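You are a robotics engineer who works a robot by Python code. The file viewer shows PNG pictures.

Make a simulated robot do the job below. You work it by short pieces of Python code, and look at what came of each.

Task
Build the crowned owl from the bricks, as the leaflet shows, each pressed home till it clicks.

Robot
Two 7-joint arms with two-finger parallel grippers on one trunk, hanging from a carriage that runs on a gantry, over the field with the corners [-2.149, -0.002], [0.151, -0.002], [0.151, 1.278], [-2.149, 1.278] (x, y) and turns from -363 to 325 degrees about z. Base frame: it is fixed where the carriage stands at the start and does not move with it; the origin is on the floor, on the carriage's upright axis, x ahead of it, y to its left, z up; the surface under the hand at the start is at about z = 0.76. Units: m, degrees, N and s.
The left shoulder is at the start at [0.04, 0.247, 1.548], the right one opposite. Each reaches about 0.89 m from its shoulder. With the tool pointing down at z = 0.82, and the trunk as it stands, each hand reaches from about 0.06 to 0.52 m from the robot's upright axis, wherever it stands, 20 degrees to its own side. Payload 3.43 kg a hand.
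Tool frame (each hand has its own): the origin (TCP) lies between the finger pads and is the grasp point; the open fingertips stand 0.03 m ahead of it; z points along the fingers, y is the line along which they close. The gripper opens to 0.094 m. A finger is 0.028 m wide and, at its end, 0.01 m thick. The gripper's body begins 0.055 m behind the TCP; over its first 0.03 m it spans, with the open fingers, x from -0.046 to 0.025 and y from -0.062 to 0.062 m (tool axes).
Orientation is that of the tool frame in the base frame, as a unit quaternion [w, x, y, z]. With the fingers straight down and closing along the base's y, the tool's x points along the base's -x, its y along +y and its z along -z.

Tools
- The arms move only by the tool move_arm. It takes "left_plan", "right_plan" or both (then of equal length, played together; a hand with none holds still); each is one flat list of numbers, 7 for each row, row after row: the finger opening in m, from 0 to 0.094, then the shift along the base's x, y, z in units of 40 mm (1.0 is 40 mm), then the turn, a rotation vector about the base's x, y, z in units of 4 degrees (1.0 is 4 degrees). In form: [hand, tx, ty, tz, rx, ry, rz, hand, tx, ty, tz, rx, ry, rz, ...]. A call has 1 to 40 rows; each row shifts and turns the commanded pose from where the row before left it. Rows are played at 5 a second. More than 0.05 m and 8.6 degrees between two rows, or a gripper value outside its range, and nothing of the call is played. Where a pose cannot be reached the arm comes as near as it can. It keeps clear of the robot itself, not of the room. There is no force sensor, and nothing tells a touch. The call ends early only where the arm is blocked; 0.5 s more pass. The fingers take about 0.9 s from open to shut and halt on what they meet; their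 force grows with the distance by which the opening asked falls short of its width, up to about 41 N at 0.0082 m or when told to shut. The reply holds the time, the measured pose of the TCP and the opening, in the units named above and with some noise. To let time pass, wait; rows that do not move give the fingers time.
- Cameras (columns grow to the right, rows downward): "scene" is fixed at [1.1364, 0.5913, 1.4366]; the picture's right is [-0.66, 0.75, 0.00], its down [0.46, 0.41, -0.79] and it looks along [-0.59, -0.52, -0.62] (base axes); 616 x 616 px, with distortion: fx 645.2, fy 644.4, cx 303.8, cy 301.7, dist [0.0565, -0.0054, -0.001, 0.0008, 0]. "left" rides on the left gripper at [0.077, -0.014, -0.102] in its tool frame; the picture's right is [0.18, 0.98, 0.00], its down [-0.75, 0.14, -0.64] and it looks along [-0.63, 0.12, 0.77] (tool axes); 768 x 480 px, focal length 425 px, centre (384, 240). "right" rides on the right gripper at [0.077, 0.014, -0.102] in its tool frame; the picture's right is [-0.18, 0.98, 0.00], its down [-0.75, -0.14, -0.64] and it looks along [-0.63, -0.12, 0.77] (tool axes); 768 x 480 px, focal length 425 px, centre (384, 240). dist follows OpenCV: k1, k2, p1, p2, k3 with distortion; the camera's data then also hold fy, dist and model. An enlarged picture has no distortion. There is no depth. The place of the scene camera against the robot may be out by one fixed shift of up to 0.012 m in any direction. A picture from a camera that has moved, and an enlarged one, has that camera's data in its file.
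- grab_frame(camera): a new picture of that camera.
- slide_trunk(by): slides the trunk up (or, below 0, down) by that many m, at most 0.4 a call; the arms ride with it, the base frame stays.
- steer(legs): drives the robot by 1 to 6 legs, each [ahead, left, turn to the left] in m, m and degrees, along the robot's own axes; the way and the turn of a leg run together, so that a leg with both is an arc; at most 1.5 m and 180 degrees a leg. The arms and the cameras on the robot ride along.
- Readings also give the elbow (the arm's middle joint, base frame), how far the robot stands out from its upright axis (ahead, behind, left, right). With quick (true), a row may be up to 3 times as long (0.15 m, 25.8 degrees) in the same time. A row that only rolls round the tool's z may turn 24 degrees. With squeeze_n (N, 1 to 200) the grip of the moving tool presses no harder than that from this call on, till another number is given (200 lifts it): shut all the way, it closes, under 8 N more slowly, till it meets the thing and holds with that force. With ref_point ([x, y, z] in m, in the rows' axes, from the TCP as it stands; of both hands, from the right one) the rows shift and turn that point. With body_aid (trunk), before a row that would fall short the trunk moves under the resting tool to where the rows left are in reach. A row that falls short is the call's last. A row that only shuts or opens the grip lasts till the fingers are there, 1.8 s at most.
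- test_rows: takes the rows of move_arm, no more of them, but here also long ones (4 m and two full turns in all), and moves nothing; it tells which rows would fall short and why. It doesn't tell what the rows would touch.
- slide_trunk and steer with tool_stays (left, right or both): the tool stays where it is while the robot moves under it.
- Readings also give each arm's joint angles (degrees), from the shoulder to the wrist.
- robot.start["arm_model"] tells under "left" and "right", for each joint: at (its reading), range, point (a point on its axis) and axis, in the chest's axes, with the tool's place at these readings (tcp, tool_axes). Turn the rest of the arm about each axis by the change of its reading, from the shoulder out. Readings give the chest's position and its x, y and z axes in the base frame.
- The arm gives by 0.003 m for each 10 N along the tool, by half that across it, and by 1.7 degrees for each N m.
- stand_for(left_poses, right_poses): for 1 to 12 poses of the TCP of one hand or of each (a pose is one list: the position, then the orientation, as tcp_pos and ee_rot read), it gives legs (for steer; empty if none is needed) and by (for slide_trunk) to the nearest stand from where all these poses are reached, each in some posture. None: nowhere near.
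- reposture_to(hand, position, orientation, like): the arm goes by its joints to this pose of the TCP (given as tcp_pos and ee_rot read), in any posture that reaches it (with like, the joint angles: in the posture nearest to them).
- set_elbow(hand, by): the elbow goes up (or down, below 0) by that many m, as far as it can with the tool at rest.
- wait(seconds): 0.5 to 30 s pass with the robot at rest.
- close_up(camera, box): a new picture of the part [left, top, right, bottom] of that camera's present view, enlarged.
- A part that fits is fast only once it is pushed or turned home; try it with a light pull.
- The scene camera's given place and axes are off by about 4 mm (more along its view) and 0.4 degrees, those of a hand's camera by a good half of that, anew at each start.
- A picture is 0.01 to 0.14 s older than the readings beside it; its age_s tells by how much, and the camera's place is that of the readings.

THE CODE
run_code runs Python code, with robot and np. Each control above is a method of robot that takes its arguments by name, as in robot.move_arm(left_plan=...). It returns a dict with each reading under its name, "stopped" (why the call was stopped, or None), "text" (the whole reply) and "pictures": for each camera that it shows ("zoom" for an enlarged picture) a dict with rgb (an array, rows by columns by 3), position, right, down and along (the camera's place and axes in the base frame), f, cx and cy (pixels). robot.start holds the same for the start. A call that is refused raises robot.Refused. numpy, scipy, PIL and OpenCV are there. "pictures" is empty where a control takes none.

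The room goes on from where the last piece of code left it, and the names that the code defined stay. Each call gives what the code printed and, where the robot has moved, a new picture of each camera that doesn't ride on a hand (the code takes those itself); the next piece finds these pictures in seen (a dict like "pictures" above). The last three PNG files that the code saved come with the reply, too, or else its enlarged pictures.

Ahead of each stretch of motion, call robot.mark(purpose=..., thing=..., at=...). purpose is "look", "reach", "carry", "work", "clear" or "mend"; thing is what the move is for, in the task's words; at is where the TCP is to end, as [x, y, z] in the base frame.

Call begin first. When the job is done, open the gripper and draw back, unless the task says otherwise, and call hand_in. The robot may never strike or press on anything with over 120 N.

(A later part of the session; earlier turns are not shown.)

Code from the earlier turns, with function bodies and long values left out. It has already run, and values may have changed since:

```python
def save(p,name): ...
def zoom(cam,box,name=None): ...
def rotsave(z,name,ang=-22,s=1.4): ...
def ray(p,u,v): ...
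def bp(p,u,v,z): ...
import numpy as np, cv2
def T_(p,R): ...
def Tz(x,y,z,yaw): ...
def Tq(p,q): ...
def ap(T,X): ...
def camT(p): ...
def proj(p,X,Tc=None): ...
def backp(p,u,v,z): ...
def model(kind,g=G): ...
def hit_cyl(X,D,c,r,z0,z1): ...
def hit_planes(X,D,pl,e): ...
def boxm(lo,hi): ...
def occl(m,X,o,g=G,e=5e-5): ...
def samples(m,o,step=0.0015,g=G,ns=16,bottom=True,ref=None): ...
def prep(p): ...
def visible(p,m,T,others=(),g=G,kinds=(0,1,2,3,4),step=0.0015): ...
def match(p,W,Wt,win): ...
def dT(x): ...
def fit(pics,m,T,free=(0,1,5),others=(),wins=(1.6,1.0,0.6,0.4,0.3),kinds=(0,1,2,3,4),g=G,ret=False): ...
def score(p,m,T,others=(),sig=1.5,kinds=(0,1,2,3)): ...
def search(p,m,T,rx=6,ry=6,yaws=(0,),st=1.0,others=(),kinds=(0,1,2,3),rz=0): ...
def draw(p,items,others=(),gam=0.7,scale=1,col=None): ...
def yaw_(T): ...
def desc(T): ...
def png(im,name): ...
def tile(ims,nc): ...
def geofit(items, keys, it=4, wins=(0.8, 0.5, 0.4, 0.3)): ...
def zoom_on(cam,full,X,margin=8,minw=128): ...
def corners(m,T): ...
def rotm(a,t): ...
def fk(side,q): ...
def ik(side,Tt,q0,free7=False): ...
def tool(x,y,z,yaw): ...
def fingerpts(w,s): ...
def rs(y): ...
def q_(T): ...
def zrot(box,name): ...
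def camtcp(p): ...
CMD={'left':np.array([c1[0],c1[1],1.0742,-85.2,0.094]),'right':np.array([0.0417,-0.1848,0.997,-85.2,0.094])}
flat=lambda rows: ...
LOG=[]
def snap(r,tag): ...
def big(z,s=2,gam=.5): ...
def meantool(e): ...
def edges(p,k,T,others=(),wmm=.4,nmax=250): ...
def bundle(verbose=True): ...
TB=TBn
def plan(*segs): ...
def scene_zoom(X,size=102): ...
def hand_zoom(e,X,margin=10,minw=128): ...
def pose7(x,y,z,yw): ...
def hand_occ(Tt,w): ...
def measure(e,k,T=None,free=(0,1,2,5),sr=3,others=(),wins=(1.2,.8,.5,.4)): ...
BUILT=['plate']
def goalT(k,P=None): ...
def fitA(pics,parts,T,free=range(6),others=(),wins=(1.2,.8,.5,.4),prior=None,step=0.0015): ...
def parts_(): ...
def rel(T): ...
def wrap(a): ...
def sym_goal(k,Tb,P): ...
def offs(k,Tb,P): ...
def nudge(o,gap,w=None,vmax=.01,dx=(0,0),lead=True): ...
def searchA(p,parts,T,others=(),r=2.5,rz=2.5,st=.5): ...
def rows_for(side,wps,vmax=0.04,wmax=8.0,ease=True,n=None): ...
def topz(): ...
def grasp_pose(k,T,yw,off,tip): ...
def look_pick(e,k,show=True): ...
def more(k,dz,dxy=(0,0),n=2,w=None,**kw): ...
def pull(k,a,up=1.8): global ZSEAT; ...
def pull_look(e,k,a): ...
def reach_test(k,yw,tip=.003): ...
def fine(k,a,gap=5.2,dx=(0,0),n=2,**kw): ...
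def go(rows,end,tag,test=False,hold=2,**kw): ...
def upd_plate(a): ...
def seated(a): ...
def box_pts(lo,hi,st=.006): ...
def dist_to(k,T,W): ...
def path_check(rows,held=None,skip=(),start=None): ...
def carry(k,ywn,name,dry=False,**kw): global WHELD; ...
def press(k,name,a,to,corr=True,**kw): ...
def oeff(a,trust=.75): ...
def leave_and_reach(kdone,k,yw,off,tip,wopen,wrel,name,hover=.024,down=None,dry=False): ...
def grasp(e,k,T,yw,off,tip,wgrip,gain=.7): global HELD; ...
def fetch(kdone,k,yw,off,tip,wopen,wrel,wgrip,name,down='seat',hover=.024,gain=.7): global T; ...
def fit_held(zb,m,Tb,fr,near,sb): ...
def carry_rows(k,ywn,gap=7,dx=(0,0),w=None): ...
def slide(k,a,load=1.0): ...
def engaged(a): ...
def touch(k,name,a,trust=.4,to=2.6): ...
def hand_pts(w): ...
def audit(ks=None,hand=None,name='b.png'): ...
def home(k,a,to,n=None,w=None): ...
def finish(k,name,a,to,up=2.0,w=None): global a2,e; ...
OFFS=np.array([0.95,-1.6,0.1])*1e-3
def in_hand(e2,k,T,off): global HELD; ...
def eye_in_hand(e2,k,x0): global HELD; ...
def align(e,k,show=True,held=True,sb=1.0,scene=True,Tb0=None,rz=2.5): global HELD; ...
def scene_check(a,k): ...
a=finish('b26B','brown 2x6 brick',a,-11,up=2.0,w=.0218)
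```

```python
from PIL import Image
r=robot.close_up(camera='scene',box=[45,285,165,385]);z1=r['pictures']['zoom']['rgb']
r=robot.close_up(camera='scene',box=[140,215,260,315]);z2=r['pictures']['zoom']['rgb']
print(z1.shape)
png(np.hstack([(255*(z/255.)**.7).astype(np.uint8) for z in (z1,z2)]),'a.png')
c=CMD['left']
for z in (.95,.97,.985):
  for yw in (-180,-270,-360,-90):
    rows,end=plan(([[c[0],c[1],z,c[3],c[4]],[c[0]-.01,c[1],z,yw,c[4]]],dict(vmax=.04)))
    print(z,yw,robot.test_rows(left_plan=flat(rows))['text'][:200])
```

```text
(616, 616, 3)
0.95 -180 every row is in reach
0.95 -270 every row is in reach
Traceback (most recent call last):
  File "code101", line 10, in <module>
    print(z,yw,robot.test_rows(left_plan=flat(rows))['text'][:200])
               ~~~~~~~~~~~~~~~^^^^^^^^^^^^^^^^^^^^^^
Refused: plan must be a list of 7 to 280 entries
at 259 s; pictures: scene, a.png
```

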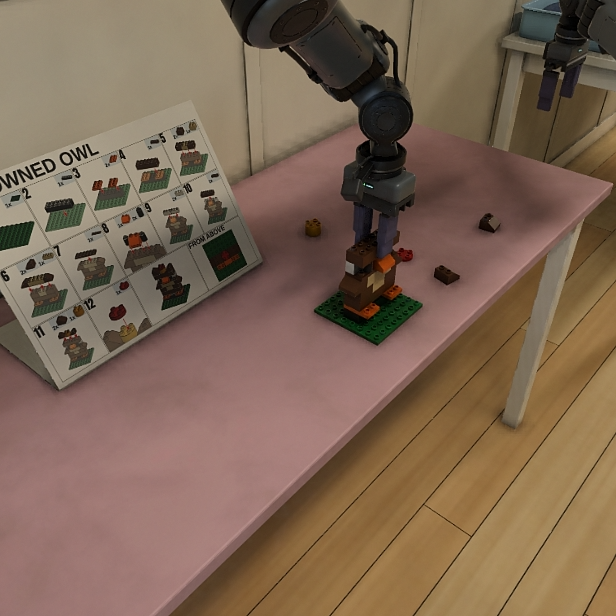

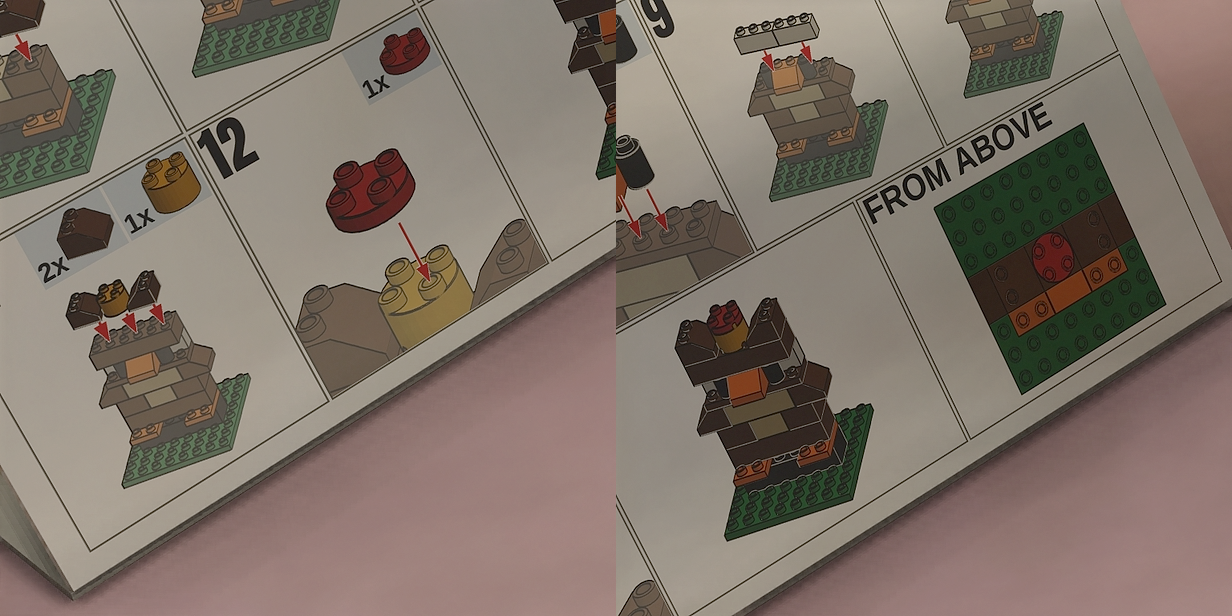

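```python
c=CMD['left'].copy();print(c)
for z in (.95,.97,.985):
  for yw in (-180,-270,-360,-90):
    rows=[[c[4],0,0,(z-c[2])/.04,0,0,0],[c[4],0,0,0,0,0,(yw-c[3])/8],[c[4],0,0,0,0,0,(yw-c[3])/8]]
    print(z,yw,robot.test_rows(left_plan=flat(rows))['text'][:260])
print(LOG[-1]['q'])
```

```text
[   0.4433    0.1181    0.9091 -179.0632    0.0218]
0.95 -180 every row is in reach
0.95 -270 every row is in reach
0.95 -360 every row is in reach
0.95 -90 every row is in reach
0.97 -180 every row is in reach
0.97 -270 every row is in reach
0.97 -360 every row is in reach
0.97 -90 every row is in reach
0.985 -180 every row is in reach
0.985 -270 every row is in reach
0.985 -360 every row is in reach
0.985 -90 every row is in reach
[59.3, 71.5, -109.2, 131.2, -55.4, -37.8, 52.3]
at 259 s; pictures: scene
```

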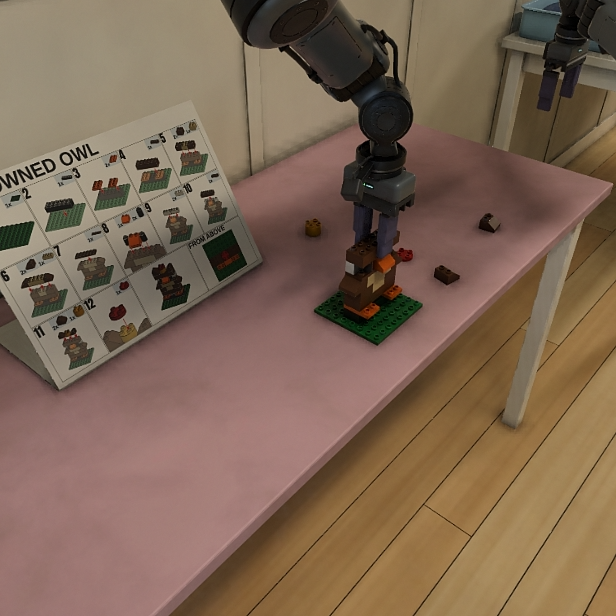

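```python
e=fetch('top brown 2x6 brick','yel',-204.3,(0,0),.004,.048,.046,.025,'yellow round brick')
print(CMD['left'],e['w'])
carry('yel',-180,'yellow round brick',dry=True)
```

```text
b26B:7 b26B:9 b26B:14 - - - - - - yel:17 yel:12
over yel cmd [ 322.0681 -106.1062  816.6491] -204.3 | read-cmd [-0.17 -1.39 -0.65]  155.87 pitch -0.11 roll 0.02 | w 0.0478 | cam in tool [  76.48  -13.7  -101.16] stopped None
[62.8, 30.3, -105.2, 79.4, -56.8, -17.6, 25.0] [0.5308, 0.0173, 1.238]
 seen xyz(mm) 322.52 -106.80 758.16 yaw 65.74 pitch 0.00 roll 0.00 {'n': 240, 'good': 0.69, 'med': 0.43} | map diff [ 0.62  0.82 -0.59  0.04] | in tool [ -0.64  -0.98 -57.4 ]
grip yel cmd [ 322.6857 -105.6482  792.7235] -204.32 | read-cmd [-0.29 -0.85 -0.02]  155.87 pitch -0.11 roll 0.02 | w 0.0307 | cam in tool [  77.3   -14.07 -101.46] stopped None
 (with tilt) xyz(mm) -0.15 0.03 -33.45 yaw -90.05 pitch -0.05 roll 0.18 {'n': 200, 'good': 0.7, 'med': 0.48}
 held xyz(mm) -0.15 0.03 -33.45 yaw -90.05 pitch -0.05 roll 0.18 {'n': 200, 'good': 0.7, 'med': 0.48}
[   0.3227   -0.1056    0.7927 -204.3232    0.025 ] 0.0307
- - - - - - - b26B:18 b26B:16 b26B:8 b26B:3
every row is in reach
at 265 s; pictures: scene, c.png
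```

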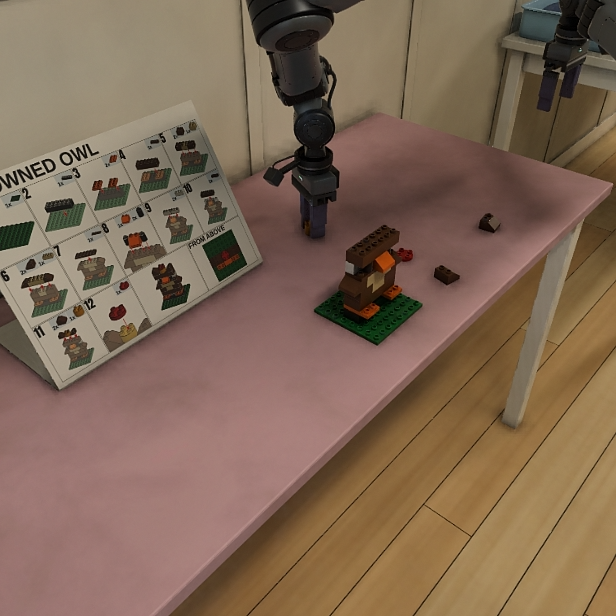

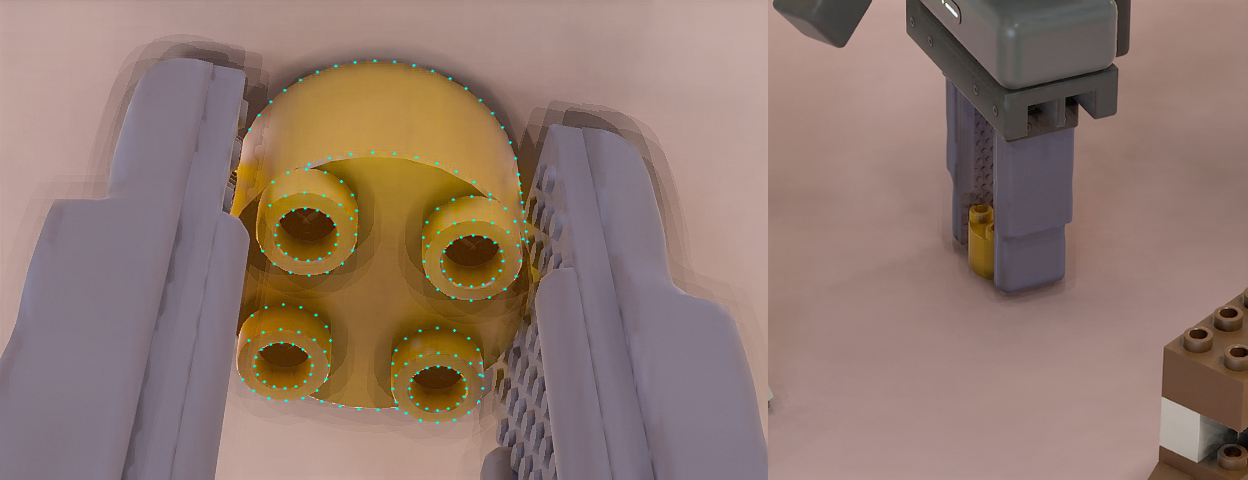

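```python
e,a=carry('yel',-180,'yellow round brick')
print(a['o'],a['ok'])
```

```text
- - - - - - - b26B:18 b26B:16 b26B:8 b26B:3
yel over place cmd [442.8963 118.6893 933.5021] -179.27 | read-cmd [ 2.1  -1.09  0.5 ]  -179.20 pitch -0.00 roll 0.11 | w 0.0307 | cam in tool [  76.11  -14.23 -100.73] stopped None
[61.8, 73.2, -107.9, 134.8, -60.1, -36.3, 56.0] [0.7078, 0.1726, 1.3167]
 hand: off [ 1.01  0.25  6.06 -0.01  0.23  0.11] (200, 0.76, 0.39) (1476, 0.91, 0.24) | held [ -0.15  -0.01 -33.35] | tool-cmd [ 1.96 -1.31 -0.94]
 both: off [1.27 0.34 6.39 0.09 0.12 0.08] (344, 0.69, 0.47) scene plate [1.54 0.39 1.34 0.  ] (3525, 0.9, 0.24)
[1.1396 0.2956 6.2249 0.0445 0.1761 0.0982] True
at 268 s; pictures: scene, a.png
```

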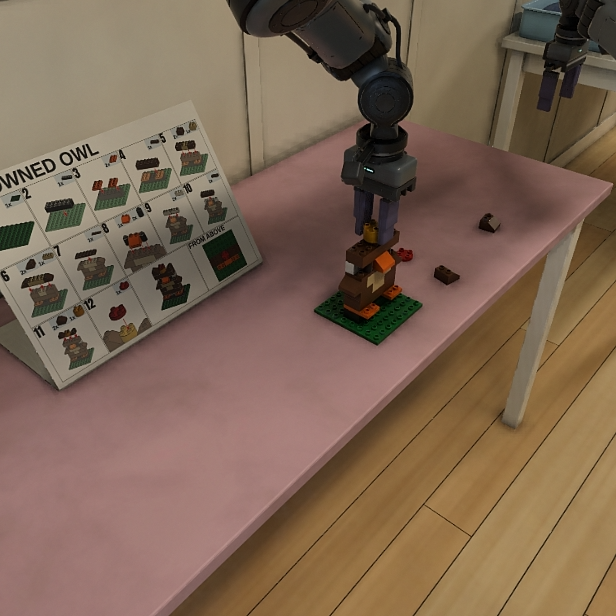

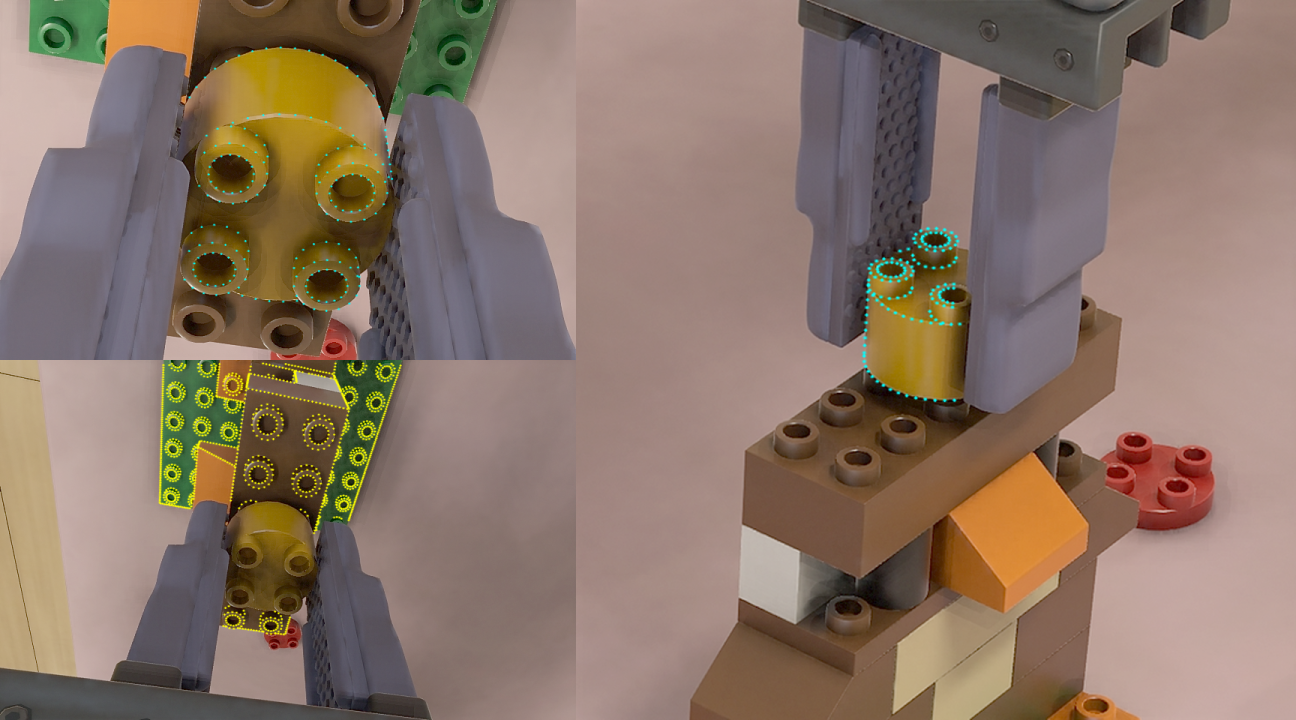

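```python
a=finish('yel','yellow round brick',a,-4.5,up=1.5)
print(CMD['left'])
```

```text
momentary arm error [ 1.15 -0.26 -1.04] -> correcting [0.68 0.4 ]
touch yel cmd [442.2224 118.2818 929.8772] -179.34 | read-cmd [ 1.18  0.02 -0.18]  -179.20 pitch 0.00 roll 0.00 | w 0.0307 | cam in tool [  78.11  -14.21 -101.4 ] stopped None
 hand: off [-0.3  -0.15  3.01  0.04  0.19  0.03] (200, 0.76, 0.42) (1452, 0.91, 0.24) | held [ -0.14   0.01 -33.37] | tool-cmd [ 1.46 -1.87 -0.35]
 both: off [-0.06 -0.09  3.28  0.07  0.01  0.1 ] (335, 0.71, 0.44) scene plate [ 1.64  2.02  1.2  -0.06] (3521, 0.91, 0.24)
home yel cmd [442.2224 118.2818 921.7855] -179.34 | read-cmd [ 1.28 -0.18  5.31]  -179.31 pitch -0.11 roll -0.00 | w 0.0307 | cam in tool [  75.36  -13.4  -101.35] stopped None
 hand: off [-0.31 -0.19 -0.32  0.05  0.14  0.07] (200, 0.74, 0.37) (1431, 0.91, 0.24) | held [ -0.13   0.01 -33.41] | tool-cmd [ 1.83 -0.74  4.45]
 both: off [ 0.05 -0.09  0.05  0.19 -0.1   0.06] (327, 0.72, 0.39) scene plate [1.33 0.86 1.26 0.  ] (3508, 0.9, 0.23)
pull yel cmd [442.2224 118.2818 927.6371] -179.34 | read-cmd [ 0.98 -0.58 -0.34]  -179.31 pitch -0.12 roll 0.11 | w 0.0307 | cam in tool [  76.48  -14.78 -101.88] stopped None
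 hand: off [-0.29 -0.18 -0.26 -0.    0.15  0.04] (200, 0.74, 0.38) (1425, 0.91, 0.25) | held [ -0.15   0.03 -33.36] | tool-cmd [ 1.84 -0.71 -1.39]
 PULL: gap -0.26, build rose at the brick by 0.20 [-0.86 -0.43  0.2  -0.   -0.06  0.1 ] (3484, 0.91, 0.22)
 scene alone: gap 0.01 {'n': 122, 'good': 0.8, 'med': 0.33}
[   0.4422    0.1183    0.9276 -179.3405    0.025 ]
at 271 s; pictures: scene, a.png, b.png
```

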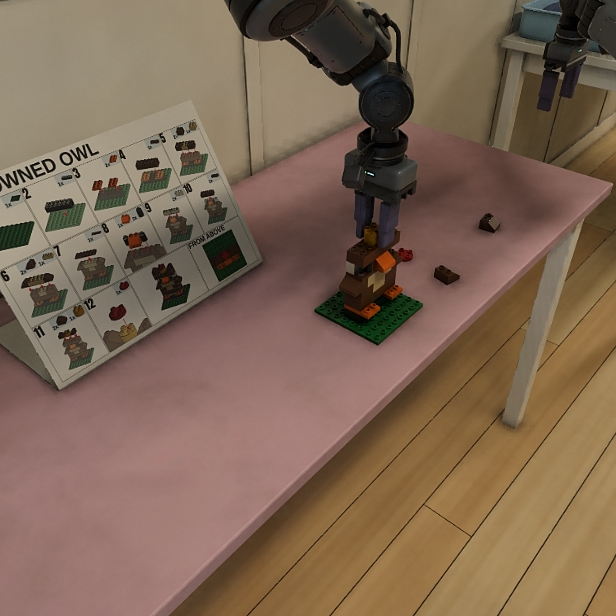

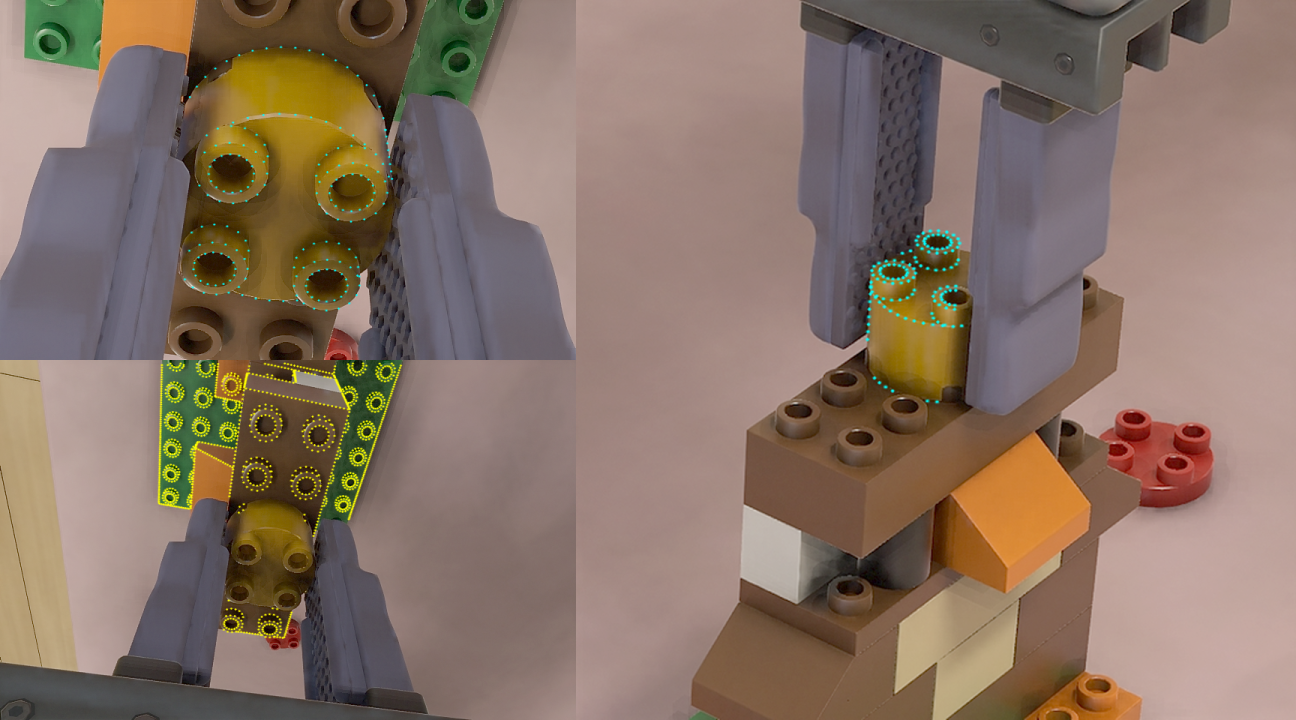

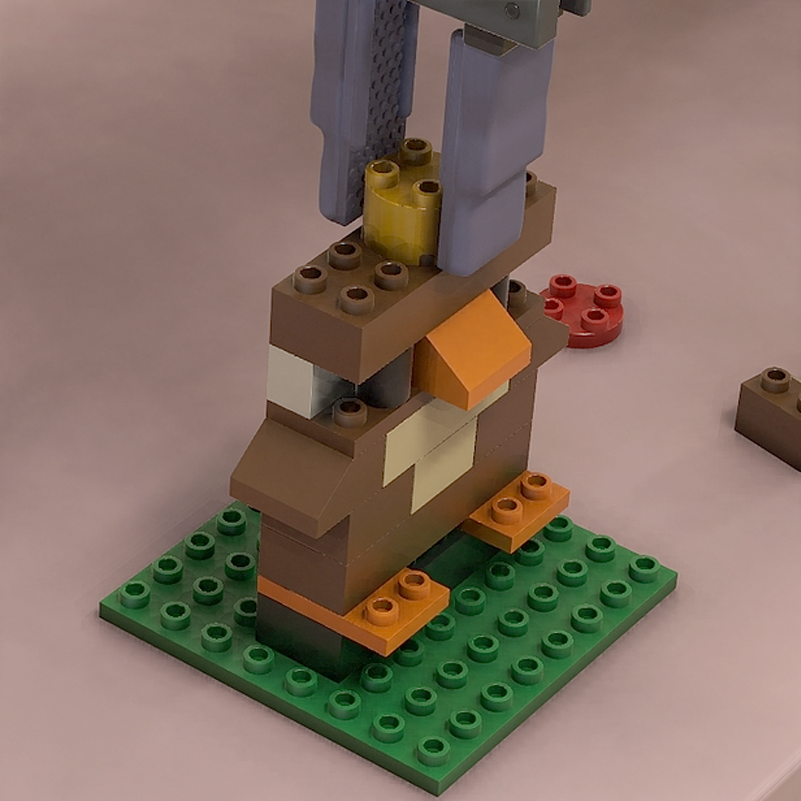

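```python
if 'yel' not in BUILT: BUILT.append('yel')
def chain(poses):
    c=CMD['left'].copy();rows=[]
    for p in poses:
        d=np.array(p,float)-c[:4];rows.append([.04,d[0]/.04,d[1]/.04,d[2]/.04,0,0,d[3]/4]);c[:4]=p
    return robot.test_rows(left_plan=flat(rows))['text']
P=TB['plate'];px,py=P[:2,3]
print(desc(P))
C=[[px,py,.96,-180],[.3,.13,.96,-220],[.084,.14,.84,-261.8],[.084,.14,.792,-261.8],[.3,.13,.96,-330],[px-.032,py,.96,-359],[px-.032,py,.92,-359],[px-.032,py,.96,-359]]
print(chain(C))
C2=[[px,py,.96,-180],[px,py,.96,-270],[px-.032,py,.96,-359],[.283,.167,.96,-371.4],[.283,.167,.792,-371.4],[.283,.167,.96,-371.4],[px+.032,py,.96,-359],[px+.032,py,.92,-359]]
print(chain(C2))
C3=[[px,py,.96,-180],[px,py,.96,-270],[px+.032,py,.96,-359],[.2775,.0737,.96,-342],[.2775,.0737,.79,-342],[.2775,.0737,.97,-342],[px,py,.97,-359],[px,py,.94,-359]]
print(chain(C3))
for k,yw in (('slopeA',-261.8),('slopeA',-81.8),('slopeB',-191.4)):
    leave_and_reach('x',k,yw,(-.0005,0),.003,.048,.046,'y',down=ZSEAT,dry=True)
```

```text
xyz(mm) 444.54 117.72 758.75 yaw 0.63 pitch 0.00 roll 0.00
every row is in reach
every row is in reach
every row is in reach
yel:6 yel:11 yel:17 - - - - - - - - - - - - slopeA:16 slopeA:11
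every row is in reach
yel:6 yel:11 yel:17 yel:19 - - - - - - - - - - - - - slopeA:16 slopeA:11
left hand would fall short: row 13, 14, 15, 16, 17 (row 13: joint 5, 7 at its end (1 is at the shoulder); short by 0.024 m and 7.0 degrees; another posture of the arm reaches the last pose; with body_aid the robot looks for a place from which the rows are in reach)
yel:6 yel:12 yel:17 - - - - - b26B:13 b26B:8
every row is in reach
at 271 s; pictures: scene
```

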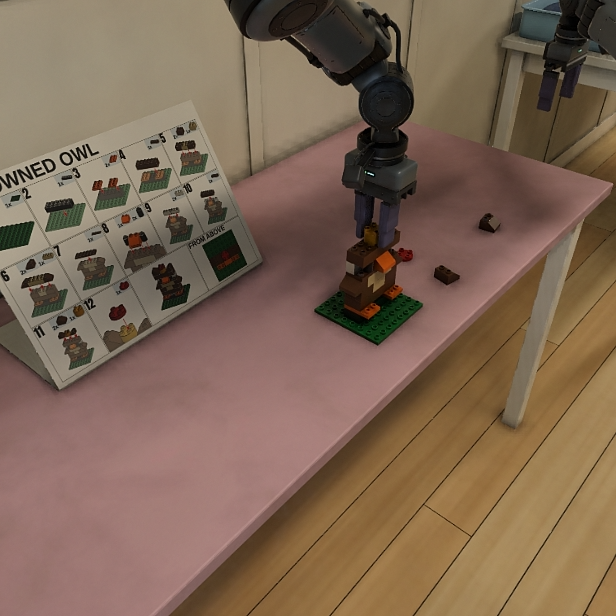

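```python
e=fetch('yellow round brick','slopeA',-261.8,(-.0005,0),.003,.048,.046,.025,'brown slope (ear)')
print(CMD['left'],e['w'])
carry('slopeA',-360,'brown slope (ear)',dry=True,dx=(-2.5,0))
```

```text
yel:6 yel:11 yel:17 - - - - - - - - - - - - slopeA:16 slopeA:11
over slopeA cmd [ 82.9281 141.5284 815.6491] -261.8 | read-cmd [0.97 1.87 0.25]  98.44 pitch -0.25 roll 0.06 | w 0.0476 | cam in tool [  78.06  -14.53 -101.16] stopped None
[60.9, -8.1, -124.1, 90.6, -60.5, -29.0, 20.4] [0.3108, 0.0136, 1.21]
 seen xyz(mm) 83.69 141.68 758.37 yaw 98.15 pitch 0.00 roll 0.00 {'n': 240, 'good': 0.52, 'med': 0.75} | map diff [ 1.26 -0.07 -0.38 -0.04] | in tool [ -1.33   0.83 -57.06]
grip slopeA cmd [ 82.5075 140.3298 791.5584] -261.95 | read-cmd [1.29 0.47 0.54]  97.87 pitch 0.00 roll 0.00 | w 0.0312 | cam in tool [  76.65  -14.85 -101.1 ] stopped None
 (with tilt) xyz(mm) -0.15 -0.11 -32.56 yaw 0.01 pitch -0.07 roll -0.20 {'n': 185, 'good': 0.73, 'med': 0.43}
 held xyz(mm) -0.15 -0.11 -32.56 yaw 0.01 pitch -0.07 roll -0.20 {'n': 185, 'good': 0.73, 'med': 0.43}
[   0.0825    0.1403    0.7916 -261.9483    0.025 ] 0.0312
- - - - - - - - - - - - - - - - yel:20 yel:13 yel:10 yel:6 yel:3 b26B:3
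every row is in reach
at 279 s; pictures: scene, c.png
```

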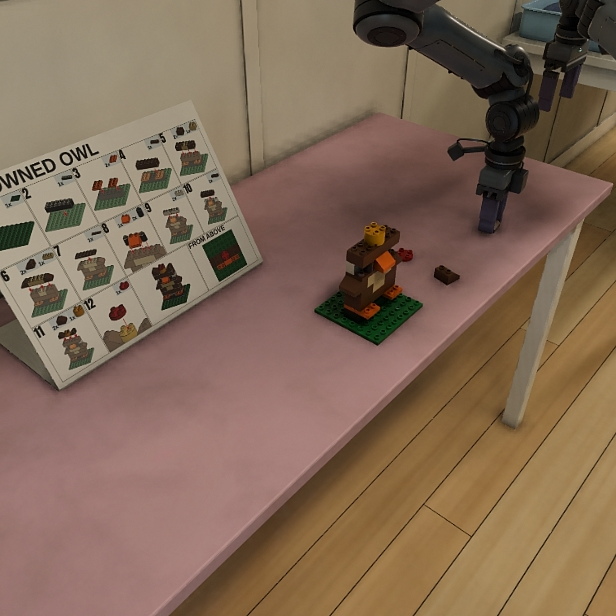

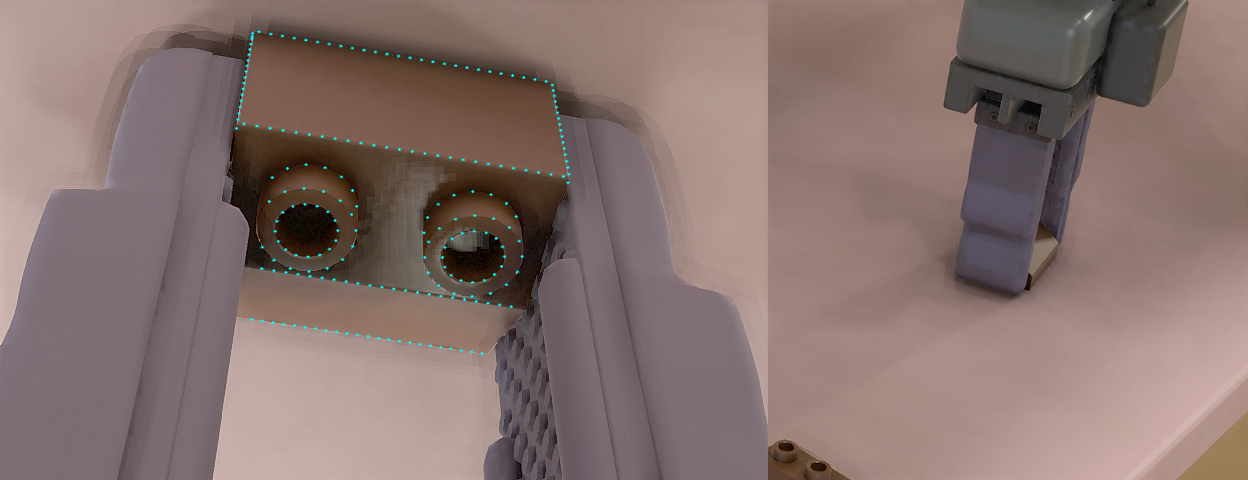

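```python
e,a=carry('slopeA',-360,'brown slope (ear)',dx=(-3,0))
print(a['o'],a['ok'])
```

```text
- - - - - - - - - - - - - - - - - yel:13 yel:11 yel:6 yel:4 b26B:3
slopeA over place cmd [408.743  119.0477 932.6088] -359.38 | read-cmd [0.66 0.05 1.49]  0.80 pitch -0.23 roll 0.23 | w 0.0312 | cam in tool [  76.31  -14.73 -101.27] stopped None
[75.2, 61.8, -123.6, 135.6, -58.7, -36.8, -111.7] [0.675, 0.1062, 1.3227]
 hand: off [-2.11  1.81  6.7  -0.08 -0.21  0.05] (185, 0.78, 0.41) (1873, 0.91, 0.24) | held [ -0.22  -0.15 -32.44] | tool-cmd [ 1.81  0.19 -0.31]
 both: off [-2.06  1.85  6.63 -0.01 -0.21  0.09] (261, 0.75, 0.38) scene plate [0.41 0.22 1.22 0.07] (3728, 0.91, 0.23)
[-2.0828  1.8292  6.6657 -0.0439 -0.2104  0.069 ] True
at 284 s; pictures: scene, a.png
```

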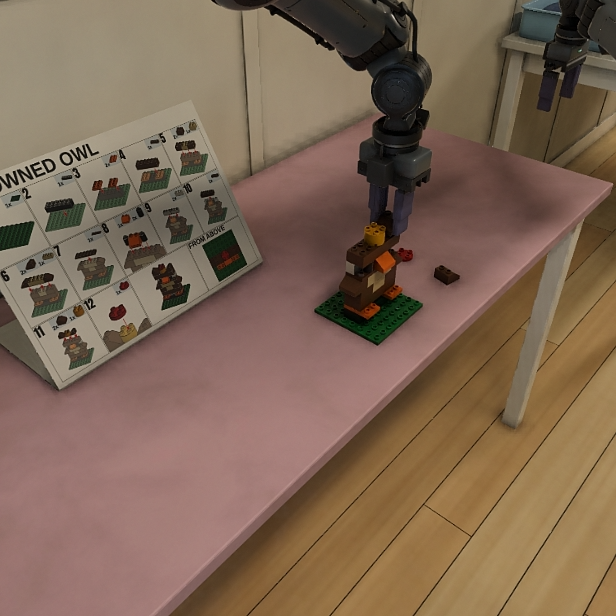

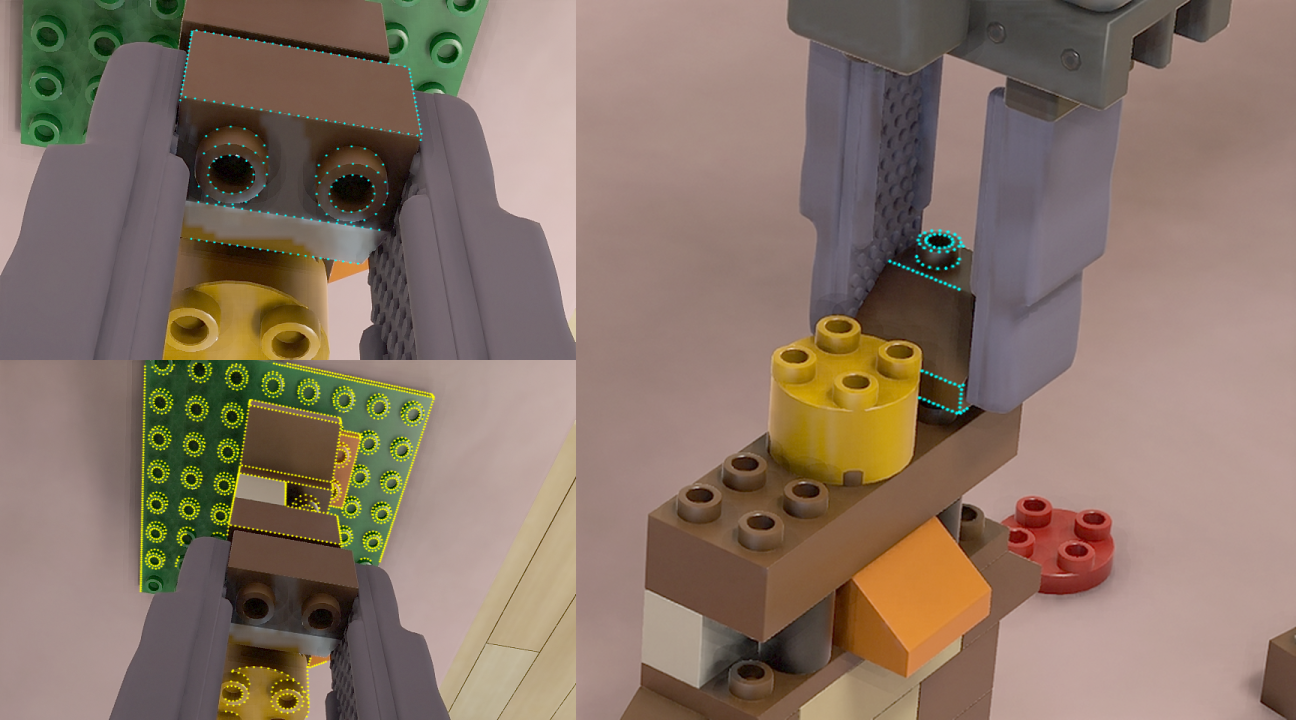

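```python
OFFS_180=OFFS.copy();OFFS[:]=[.0015,-.0001,-.0001]
a=finish('slopeA','brown slope (ear)',a,-4.5,up=1.5)
print(CMD['left'])
```

```text
momentary arm error [-0.56 -0.37 -0.21] -> correcting [-1.81  2.01]
fine slopeA cmd [410.5724 117.0558 931.7431] -359.45 | read-cmd [-0.57  0.24  0.36]  0.80 pitch -0.23 roll 0.11 | w 0.0312 | cam in tool [  75.91  -15.13 -101.64] stopped None
 hand: off [-0.2  -0.52  5.61 -0.16 -0.2   0.08] (185, 0.76, 0.4) (1850, 0.91, 0.23) | held [ -0.21  -0.17 -32.48] | tool-cmd [ 1.05 -0.76 -0.5 ]
 both: off [-0.12 -0.47  5.48 -0.11 -0.19  0.17] (257, 0.76, 0.39) scene plate [1.27 0.83 1.23 0.  ] (3725, 0.9, 0.23)
 momentary arm error [-0.48 -0.67 -0.4 ] -> correcting [ 0.03 -0.23]
touch slopeA cmd [410.5381 117.2848 928.7998] -359.54 | read-cmd [-0.24  0.62  1.1 ]  0.23 pitch -0.12 roll 0.23 | w 0.0312 | cam in tool [  77.66  -15.08 -101.82] stopped None
 hand: off [-0.03 -0.12  3.46 -0.15 -0.15 -0.18] (185, 0.75, 0.38) (1836, 0.9, 0.25) | held [ -0.2   -0.18 -32.47] | tool-cmd [ 1.25 -0.6   0.27]
 both: off [ 0.05 -0.05  3.33 -0.04 -0.16 -0.02] (257, 0.77, 0.38) scene plate [ 0.76  0.87  1.28 -0.33] (3726, 0.91, 0.23)
home slopeA cmd [410.5381 117.2848 921.2832] -359.54 | read-cmd [ 0.36 -0.88  5.92]  0.23 pitch -0.00 roll 0.23 | w 0.0312 | cam in tool [  76.46  -14.49 -100.46] stopped None
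 hand: off [ 0.08 -0.11  0.12 -0.24 -0.1  -0.2 ] (185, 0.76, 0.39) (1802, 0.89, 0.24) | held [ -0.15  -0.18 -32.49] | tool-cmd [ 0.8  -0.41  4.47]
 both: off [ 0.12 -0.06  0.07 -0.1  -0.1  -0.1 ] (247, 0.75, 0.41) scene plate [1.46 0.88 1.37 0.  ] (3719, 0.9, 0.24)
pull slopeA cmd [410.5381 117.2848 927.3554] -359.54 | read-cmd [ 0.86  1.42 -0.56]  0.34 pitch -0.00 roll 0.23 | w 0.0312 | cam in tool [  76.    -16.34 -102.17] stopped None
 hand: off [ 0.1  -0.11  0.13 -0.19 -0.13 -0.15] (185, 0.74, 0.43) (1810, 0.89, 0.23) | held [ -0.14  -0.16 -32.51] | tool-cmd [ 0.82 -0.49 -1.56]
 PULL: gap 0.13, build rose at the brick by -0.23 [ 1.1  -0.3  -0.19  0.03 -0.07  0.07] (3718, 0.91, 0.23)
 scene alone: gap 0.01 {'n': 80, 'good': 0.79, 'med': 0.35}
[   0.4105    0.1173    0.9274 -359.5378    0.025 ]
at 288 s; pictures: scene, a.png, b.png
```

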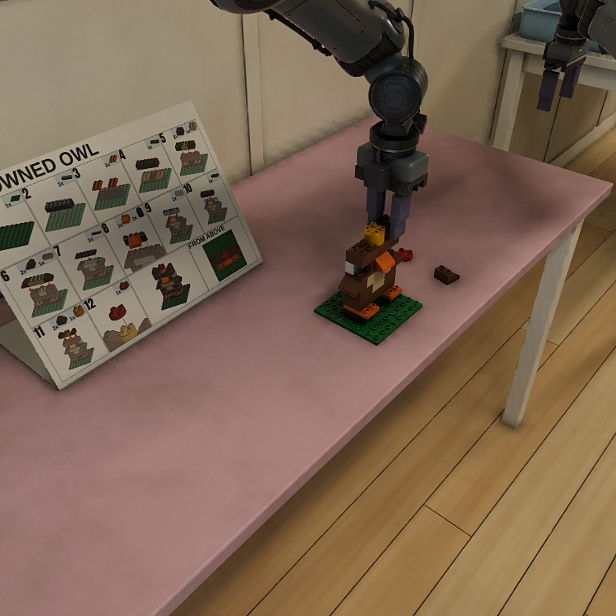

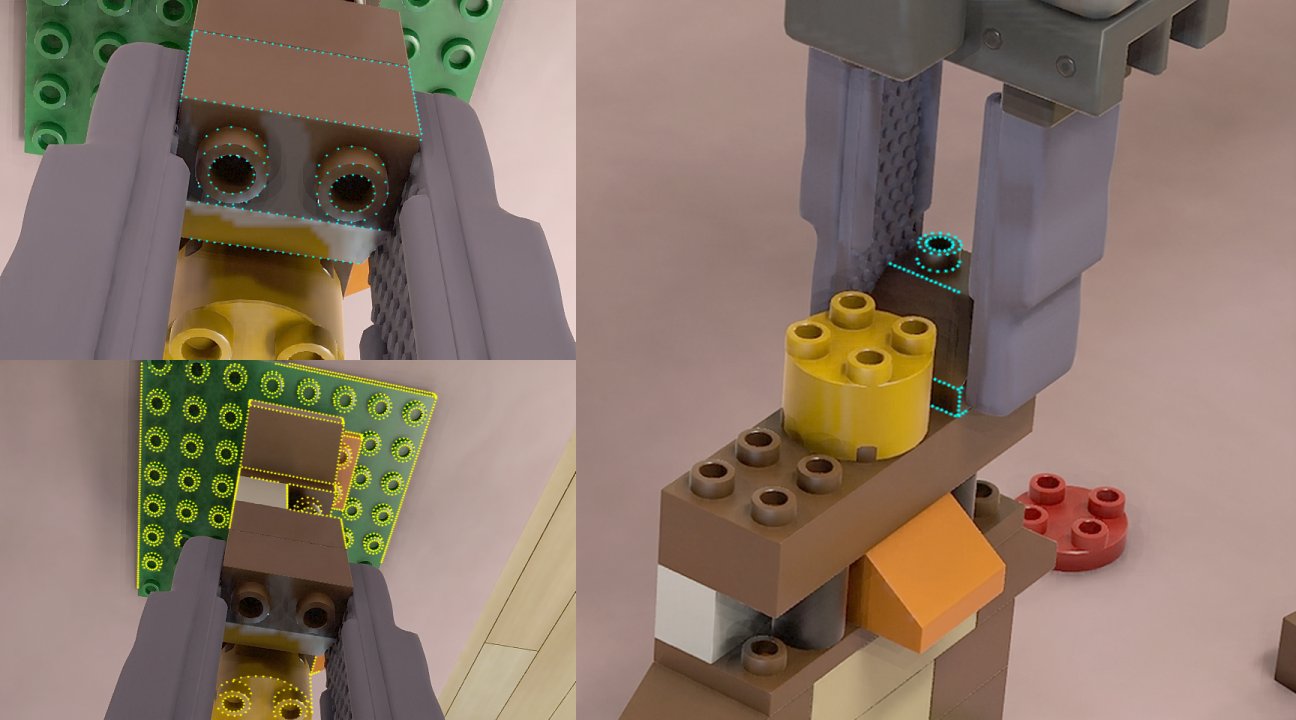

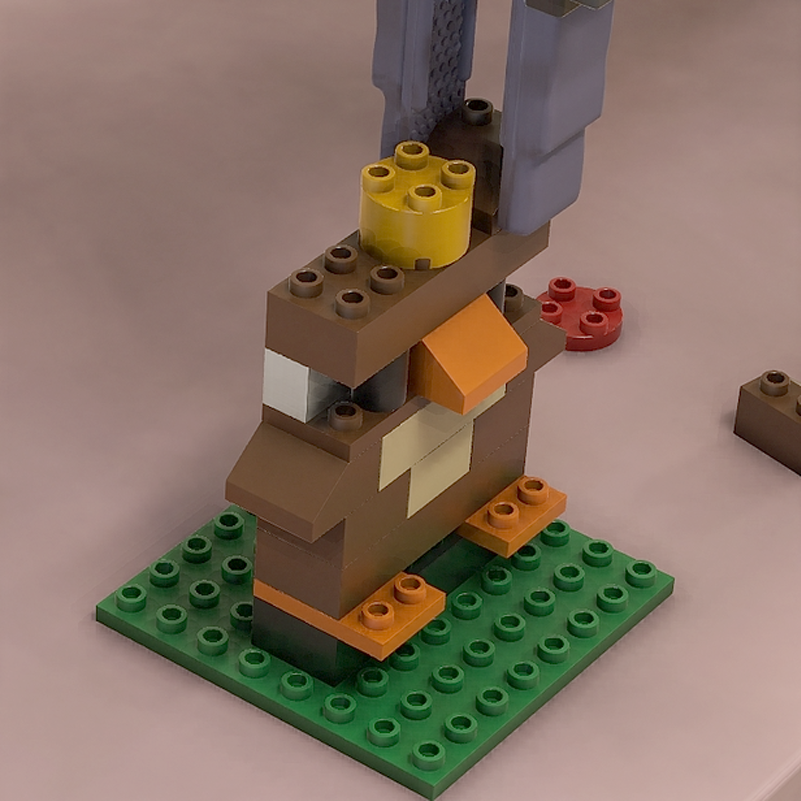

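```python
if 'slopeA' not in BUILT: BUILT.append('slopeA')
OFFS[:]=[.0011,-.0004,-.0001]
leave_and_reach('x','slopeB',-371.4,(-.0005,0),.003,.048,.046,'y',down=ZSEAT,dry=True)
```

```text
slopeA:7 slopeA:11 slopeA:19 - - - - slopeB:16 slopeB:11
every row is in reach
at 288 s; pictures: scene
```

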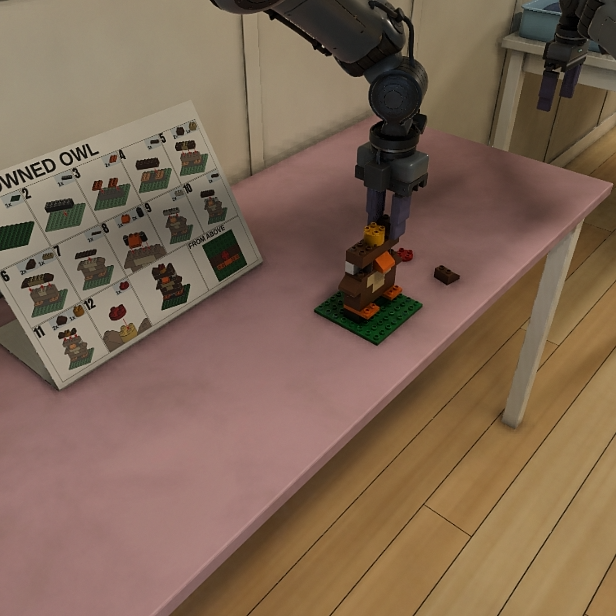

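```python
e=fetch('brown slope (ear)','slopeB',-371.4,(-.0005,0),.003,.048,.046,.025,'second brown slope (ear)')
print(CMD['left'],e['w'])
carry('slopeB',-360,'second brown slope (ear)',dry=True,dx=(3,0))
```

```text
slopeA:7 slopeA:11 slopeA:19 - - - - slopeB:16 slopeB:11
over slopeB cmd [282.3815 167.2419 815.8491] -371.4 | read-cmd [-0.38  1.46  0.55]  -11.36 pitch -0.22 roll 0.14 | w 0.048 | cam in tool [  76.99  -15.21 -101.53] stopped None
[56.6, 28.7, -125.3, 115.0, -51.3, -47.1, -110.3] [0.5233, 0.0379, 1.2024]
 seen xyz(mm) 282.28 166.82 759.29 yaw 168.61 pitch 0.00 roll 0.00 {'n': 223, 'good': 0.86, 'med': 0.36} | map diff [0.67 0.26 0.54 0.02] | in tool [  0.38  -1.01 -56.87]
grip slopeB cmd [283.0089 166.4137 791.8081] -371.4 | read-cmd [2.09 0.89 0.99]  -11.36 pitch -0.22 roll 0.14 | w 0.0311 | cam in tool [ 77.74 -16.07 -99.93] stopped None
 (with tilt) xyz(mm) -0.80 0.05 -32.70 yaw 179.96 pitch -0.41 roll 0.03 {'n': 164, 'good': 0.84, 'med': 0.3}
 held xyz(mm) -0.80 0.05 -32.70 yaw 179.96 pitch -0.41 roll 0.03 {'n': 164, 'good': 0.84, 'med': 0.3}
[   0.283     0.1664    0.7918 -371.3981    0.025 ] 0.0311
- - - - - - slopeA:16 yel:16 yel:15 yel:12 yel:11 yel:6 yel:4 b26B:3
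every row is in reach
at 293 s; pictures: scene, c.png
```

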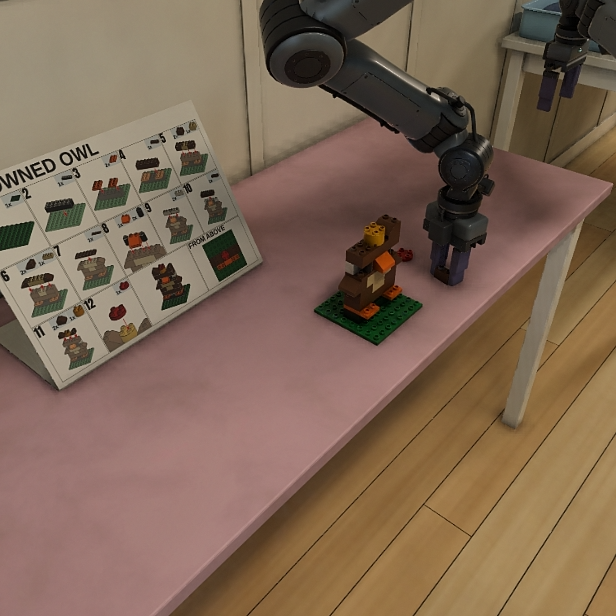

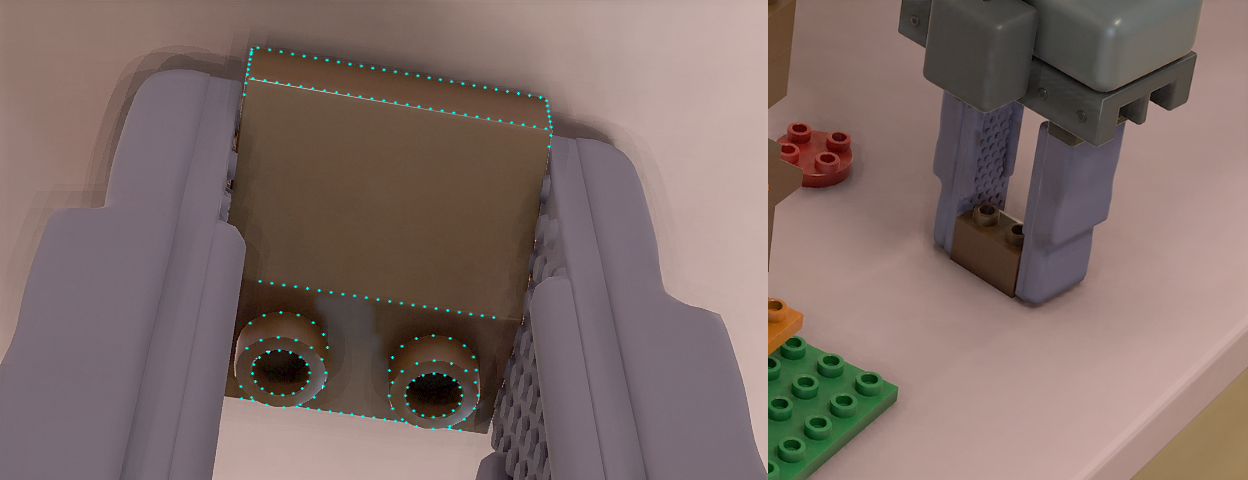

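```python
OFFS[:]=[.0012,-.0005,-.0001]
e,a=carry('slopeB',-360,'second brown slope (ear)',dx=(3,0))
print(a['o'],a['ok'])
```

```text
- - - - - - slopeA:16 yel:16 yel:15 yel:12 yel:11 yel:6 yel:4 b26B:3
slopeB over place cmd [477.7245 117.6775 932.9475] -359.6 | read-cmd [ 0.28  0.22 -0.25]  0.46 pitch -0.23 roll 0.11 | w 0.0311 | cam in tool [  77.73  -16.47 -101.35] stopped None
[76.3, 78.2, -124.0, 133.5, -53.8, -32.8, -132.0] [0.7165, 0.1912, 1.3466]
 hand: off [ 1.02 -0.46  6.45  0.1   0.1   0.22] (130, 0.72, 0.36) (942, 0.91, 0.19) | held [ -1.     0.03 -32.47] | tool-cmd [-0.67 -0.99 -0.88]
 both: off [ 0.91 -0.55  6.69 -0.02 -0.14 -0.1 ] (253, 0.79, 0.34) scene plate [2.77 0.82 1.49 0.06] (3444, 0.9, 0.24)
[ 0.966  -0.502   6.5681  0.0388 -0.0182  0.0646] True
at 297 s; pictures: scene, a.png
```

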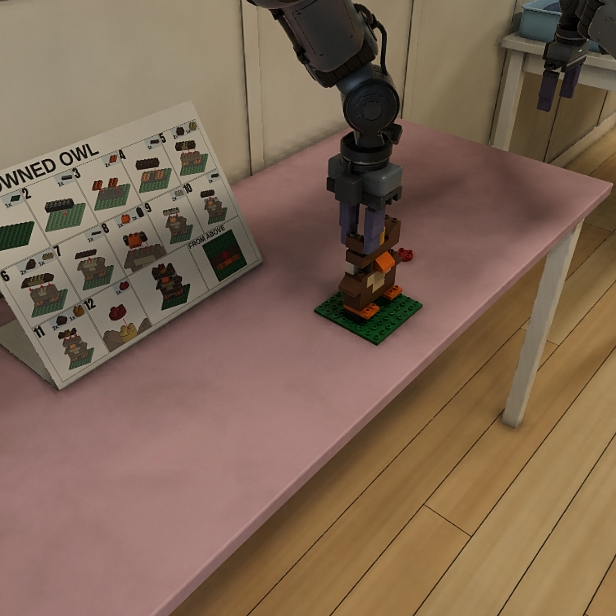

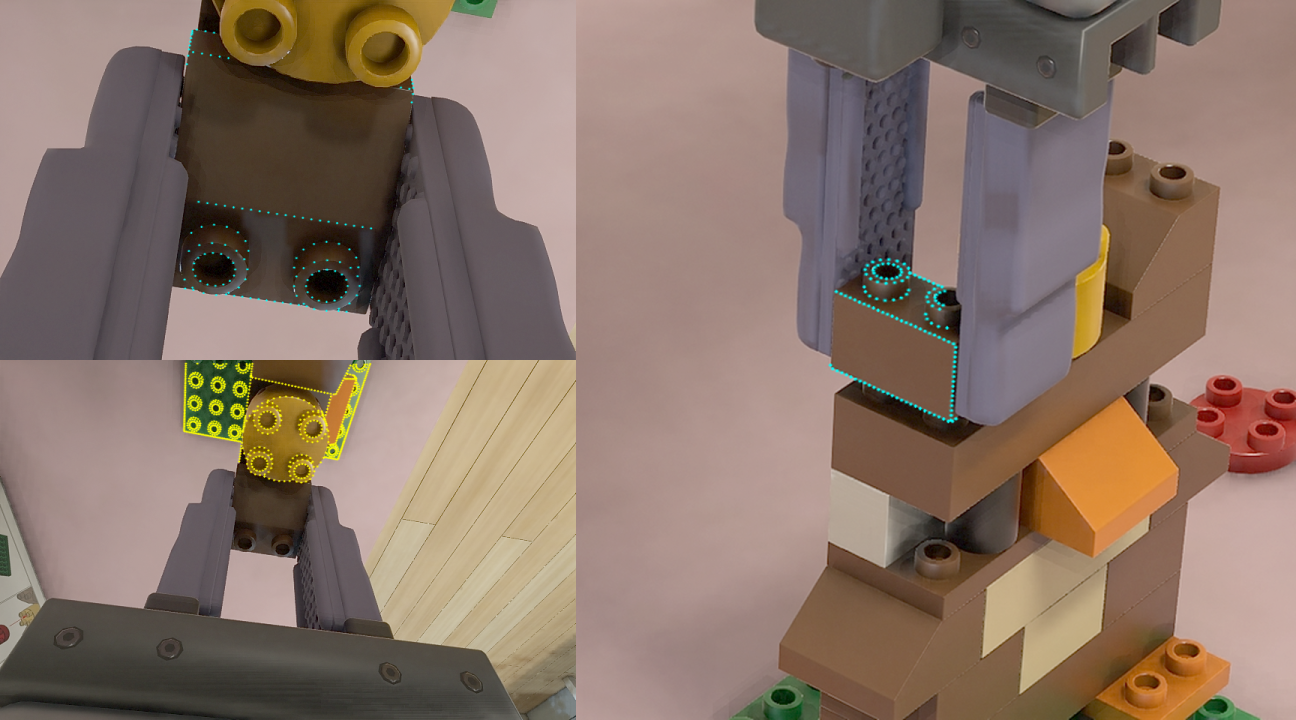

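```python
a=finish('slopeB','second brown slope (ear)',a,-4.5,up=1.8)
print(CMD['left'])
```

```text
momentary arm error [-0.65 -0.65 -0.78] -> correcting [ 1.22 -0.24]
touch slopeB cmd [476.4984 117.9105 928.9793] -359.64 | read-cmd [ 0.7   0.19 -0.88]  0.46 pitch -0.23 roll 0.11 | w 0.0311 | cam in tool [  77.71  -14.77 -103.84] stopped None
 hand: off [-0.    0.14  3.37  0.1   0.24  0.07] (121, 0.79, 0.32) (952, 0.91, 0.21) | held [ -1.22   0.02 -32.22] | tool-cmd [ 0.98 -0.8  -0.24]
 both: off [ 0.08  0.13  3.38  0.11 -0.14  0.04] (233, 0.81, 0.3) scene plate [1.39 1.1  1.42 0.06] (3424, 0.89, 0.23)
home slopeB cmd [476.4984 117.9105 920.9617] -359.64 | read-cmd [ 0.3  -0.21  3.94]  0.46 pitch -0.12 roll 0.11 | w 0.0311 | cam in tool [  75.81  -14.69 -102.98] stopped None
 hand: off [ 0.02  0.16 -0.13  0.28  0.33  0.15] (119, 0.73, 0.28) (954, 0.9, 0.2) | held [ -1.19   0.07 -32.24] | tool-cmd [ 0.91 -0.66  4.3 ]
 both: off [ 0.16  0.02 -0.12  0.02 -0.13 -0.31] (219, 0.73, 0.43) scene plate [1.22 0.81 1.13 0.01] (3407, 0.89, 0.22)
pull slopeB cmd [476.4984 117.9105 927.1651] -359.64 | read-cmd [ 0.9   0.59 -1.77]  0.46 pitch -0.23 roll 0.11 | w 0.0311 | cam in tool [  76.81  -14.28 -102.14] stopped None
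 hand: off [ 0.06  0.26 -0.07  0.54  0.28  0.43] (119, 0.73, 0.3) (954, 0.9, 0.21) | held [ -1.17   0.14 -32.25] | tool-cmd [ 0.93 -0.61 -1.83]
 PULL: gap -0.07, build rose at the brick by 0.24 [ 0.94  0.83  0.19  0.04 -0.08  0.04] (3409, 0.89, 0.23)
 scene alone: gap -0.1 {'n': 129, 'good': 0.88, 'med': 0.21}
[   0.4765    0.1179    0.9272 -359.6425    0.025 ]
at 300 s; pictures: scene, a.png, b.png
```

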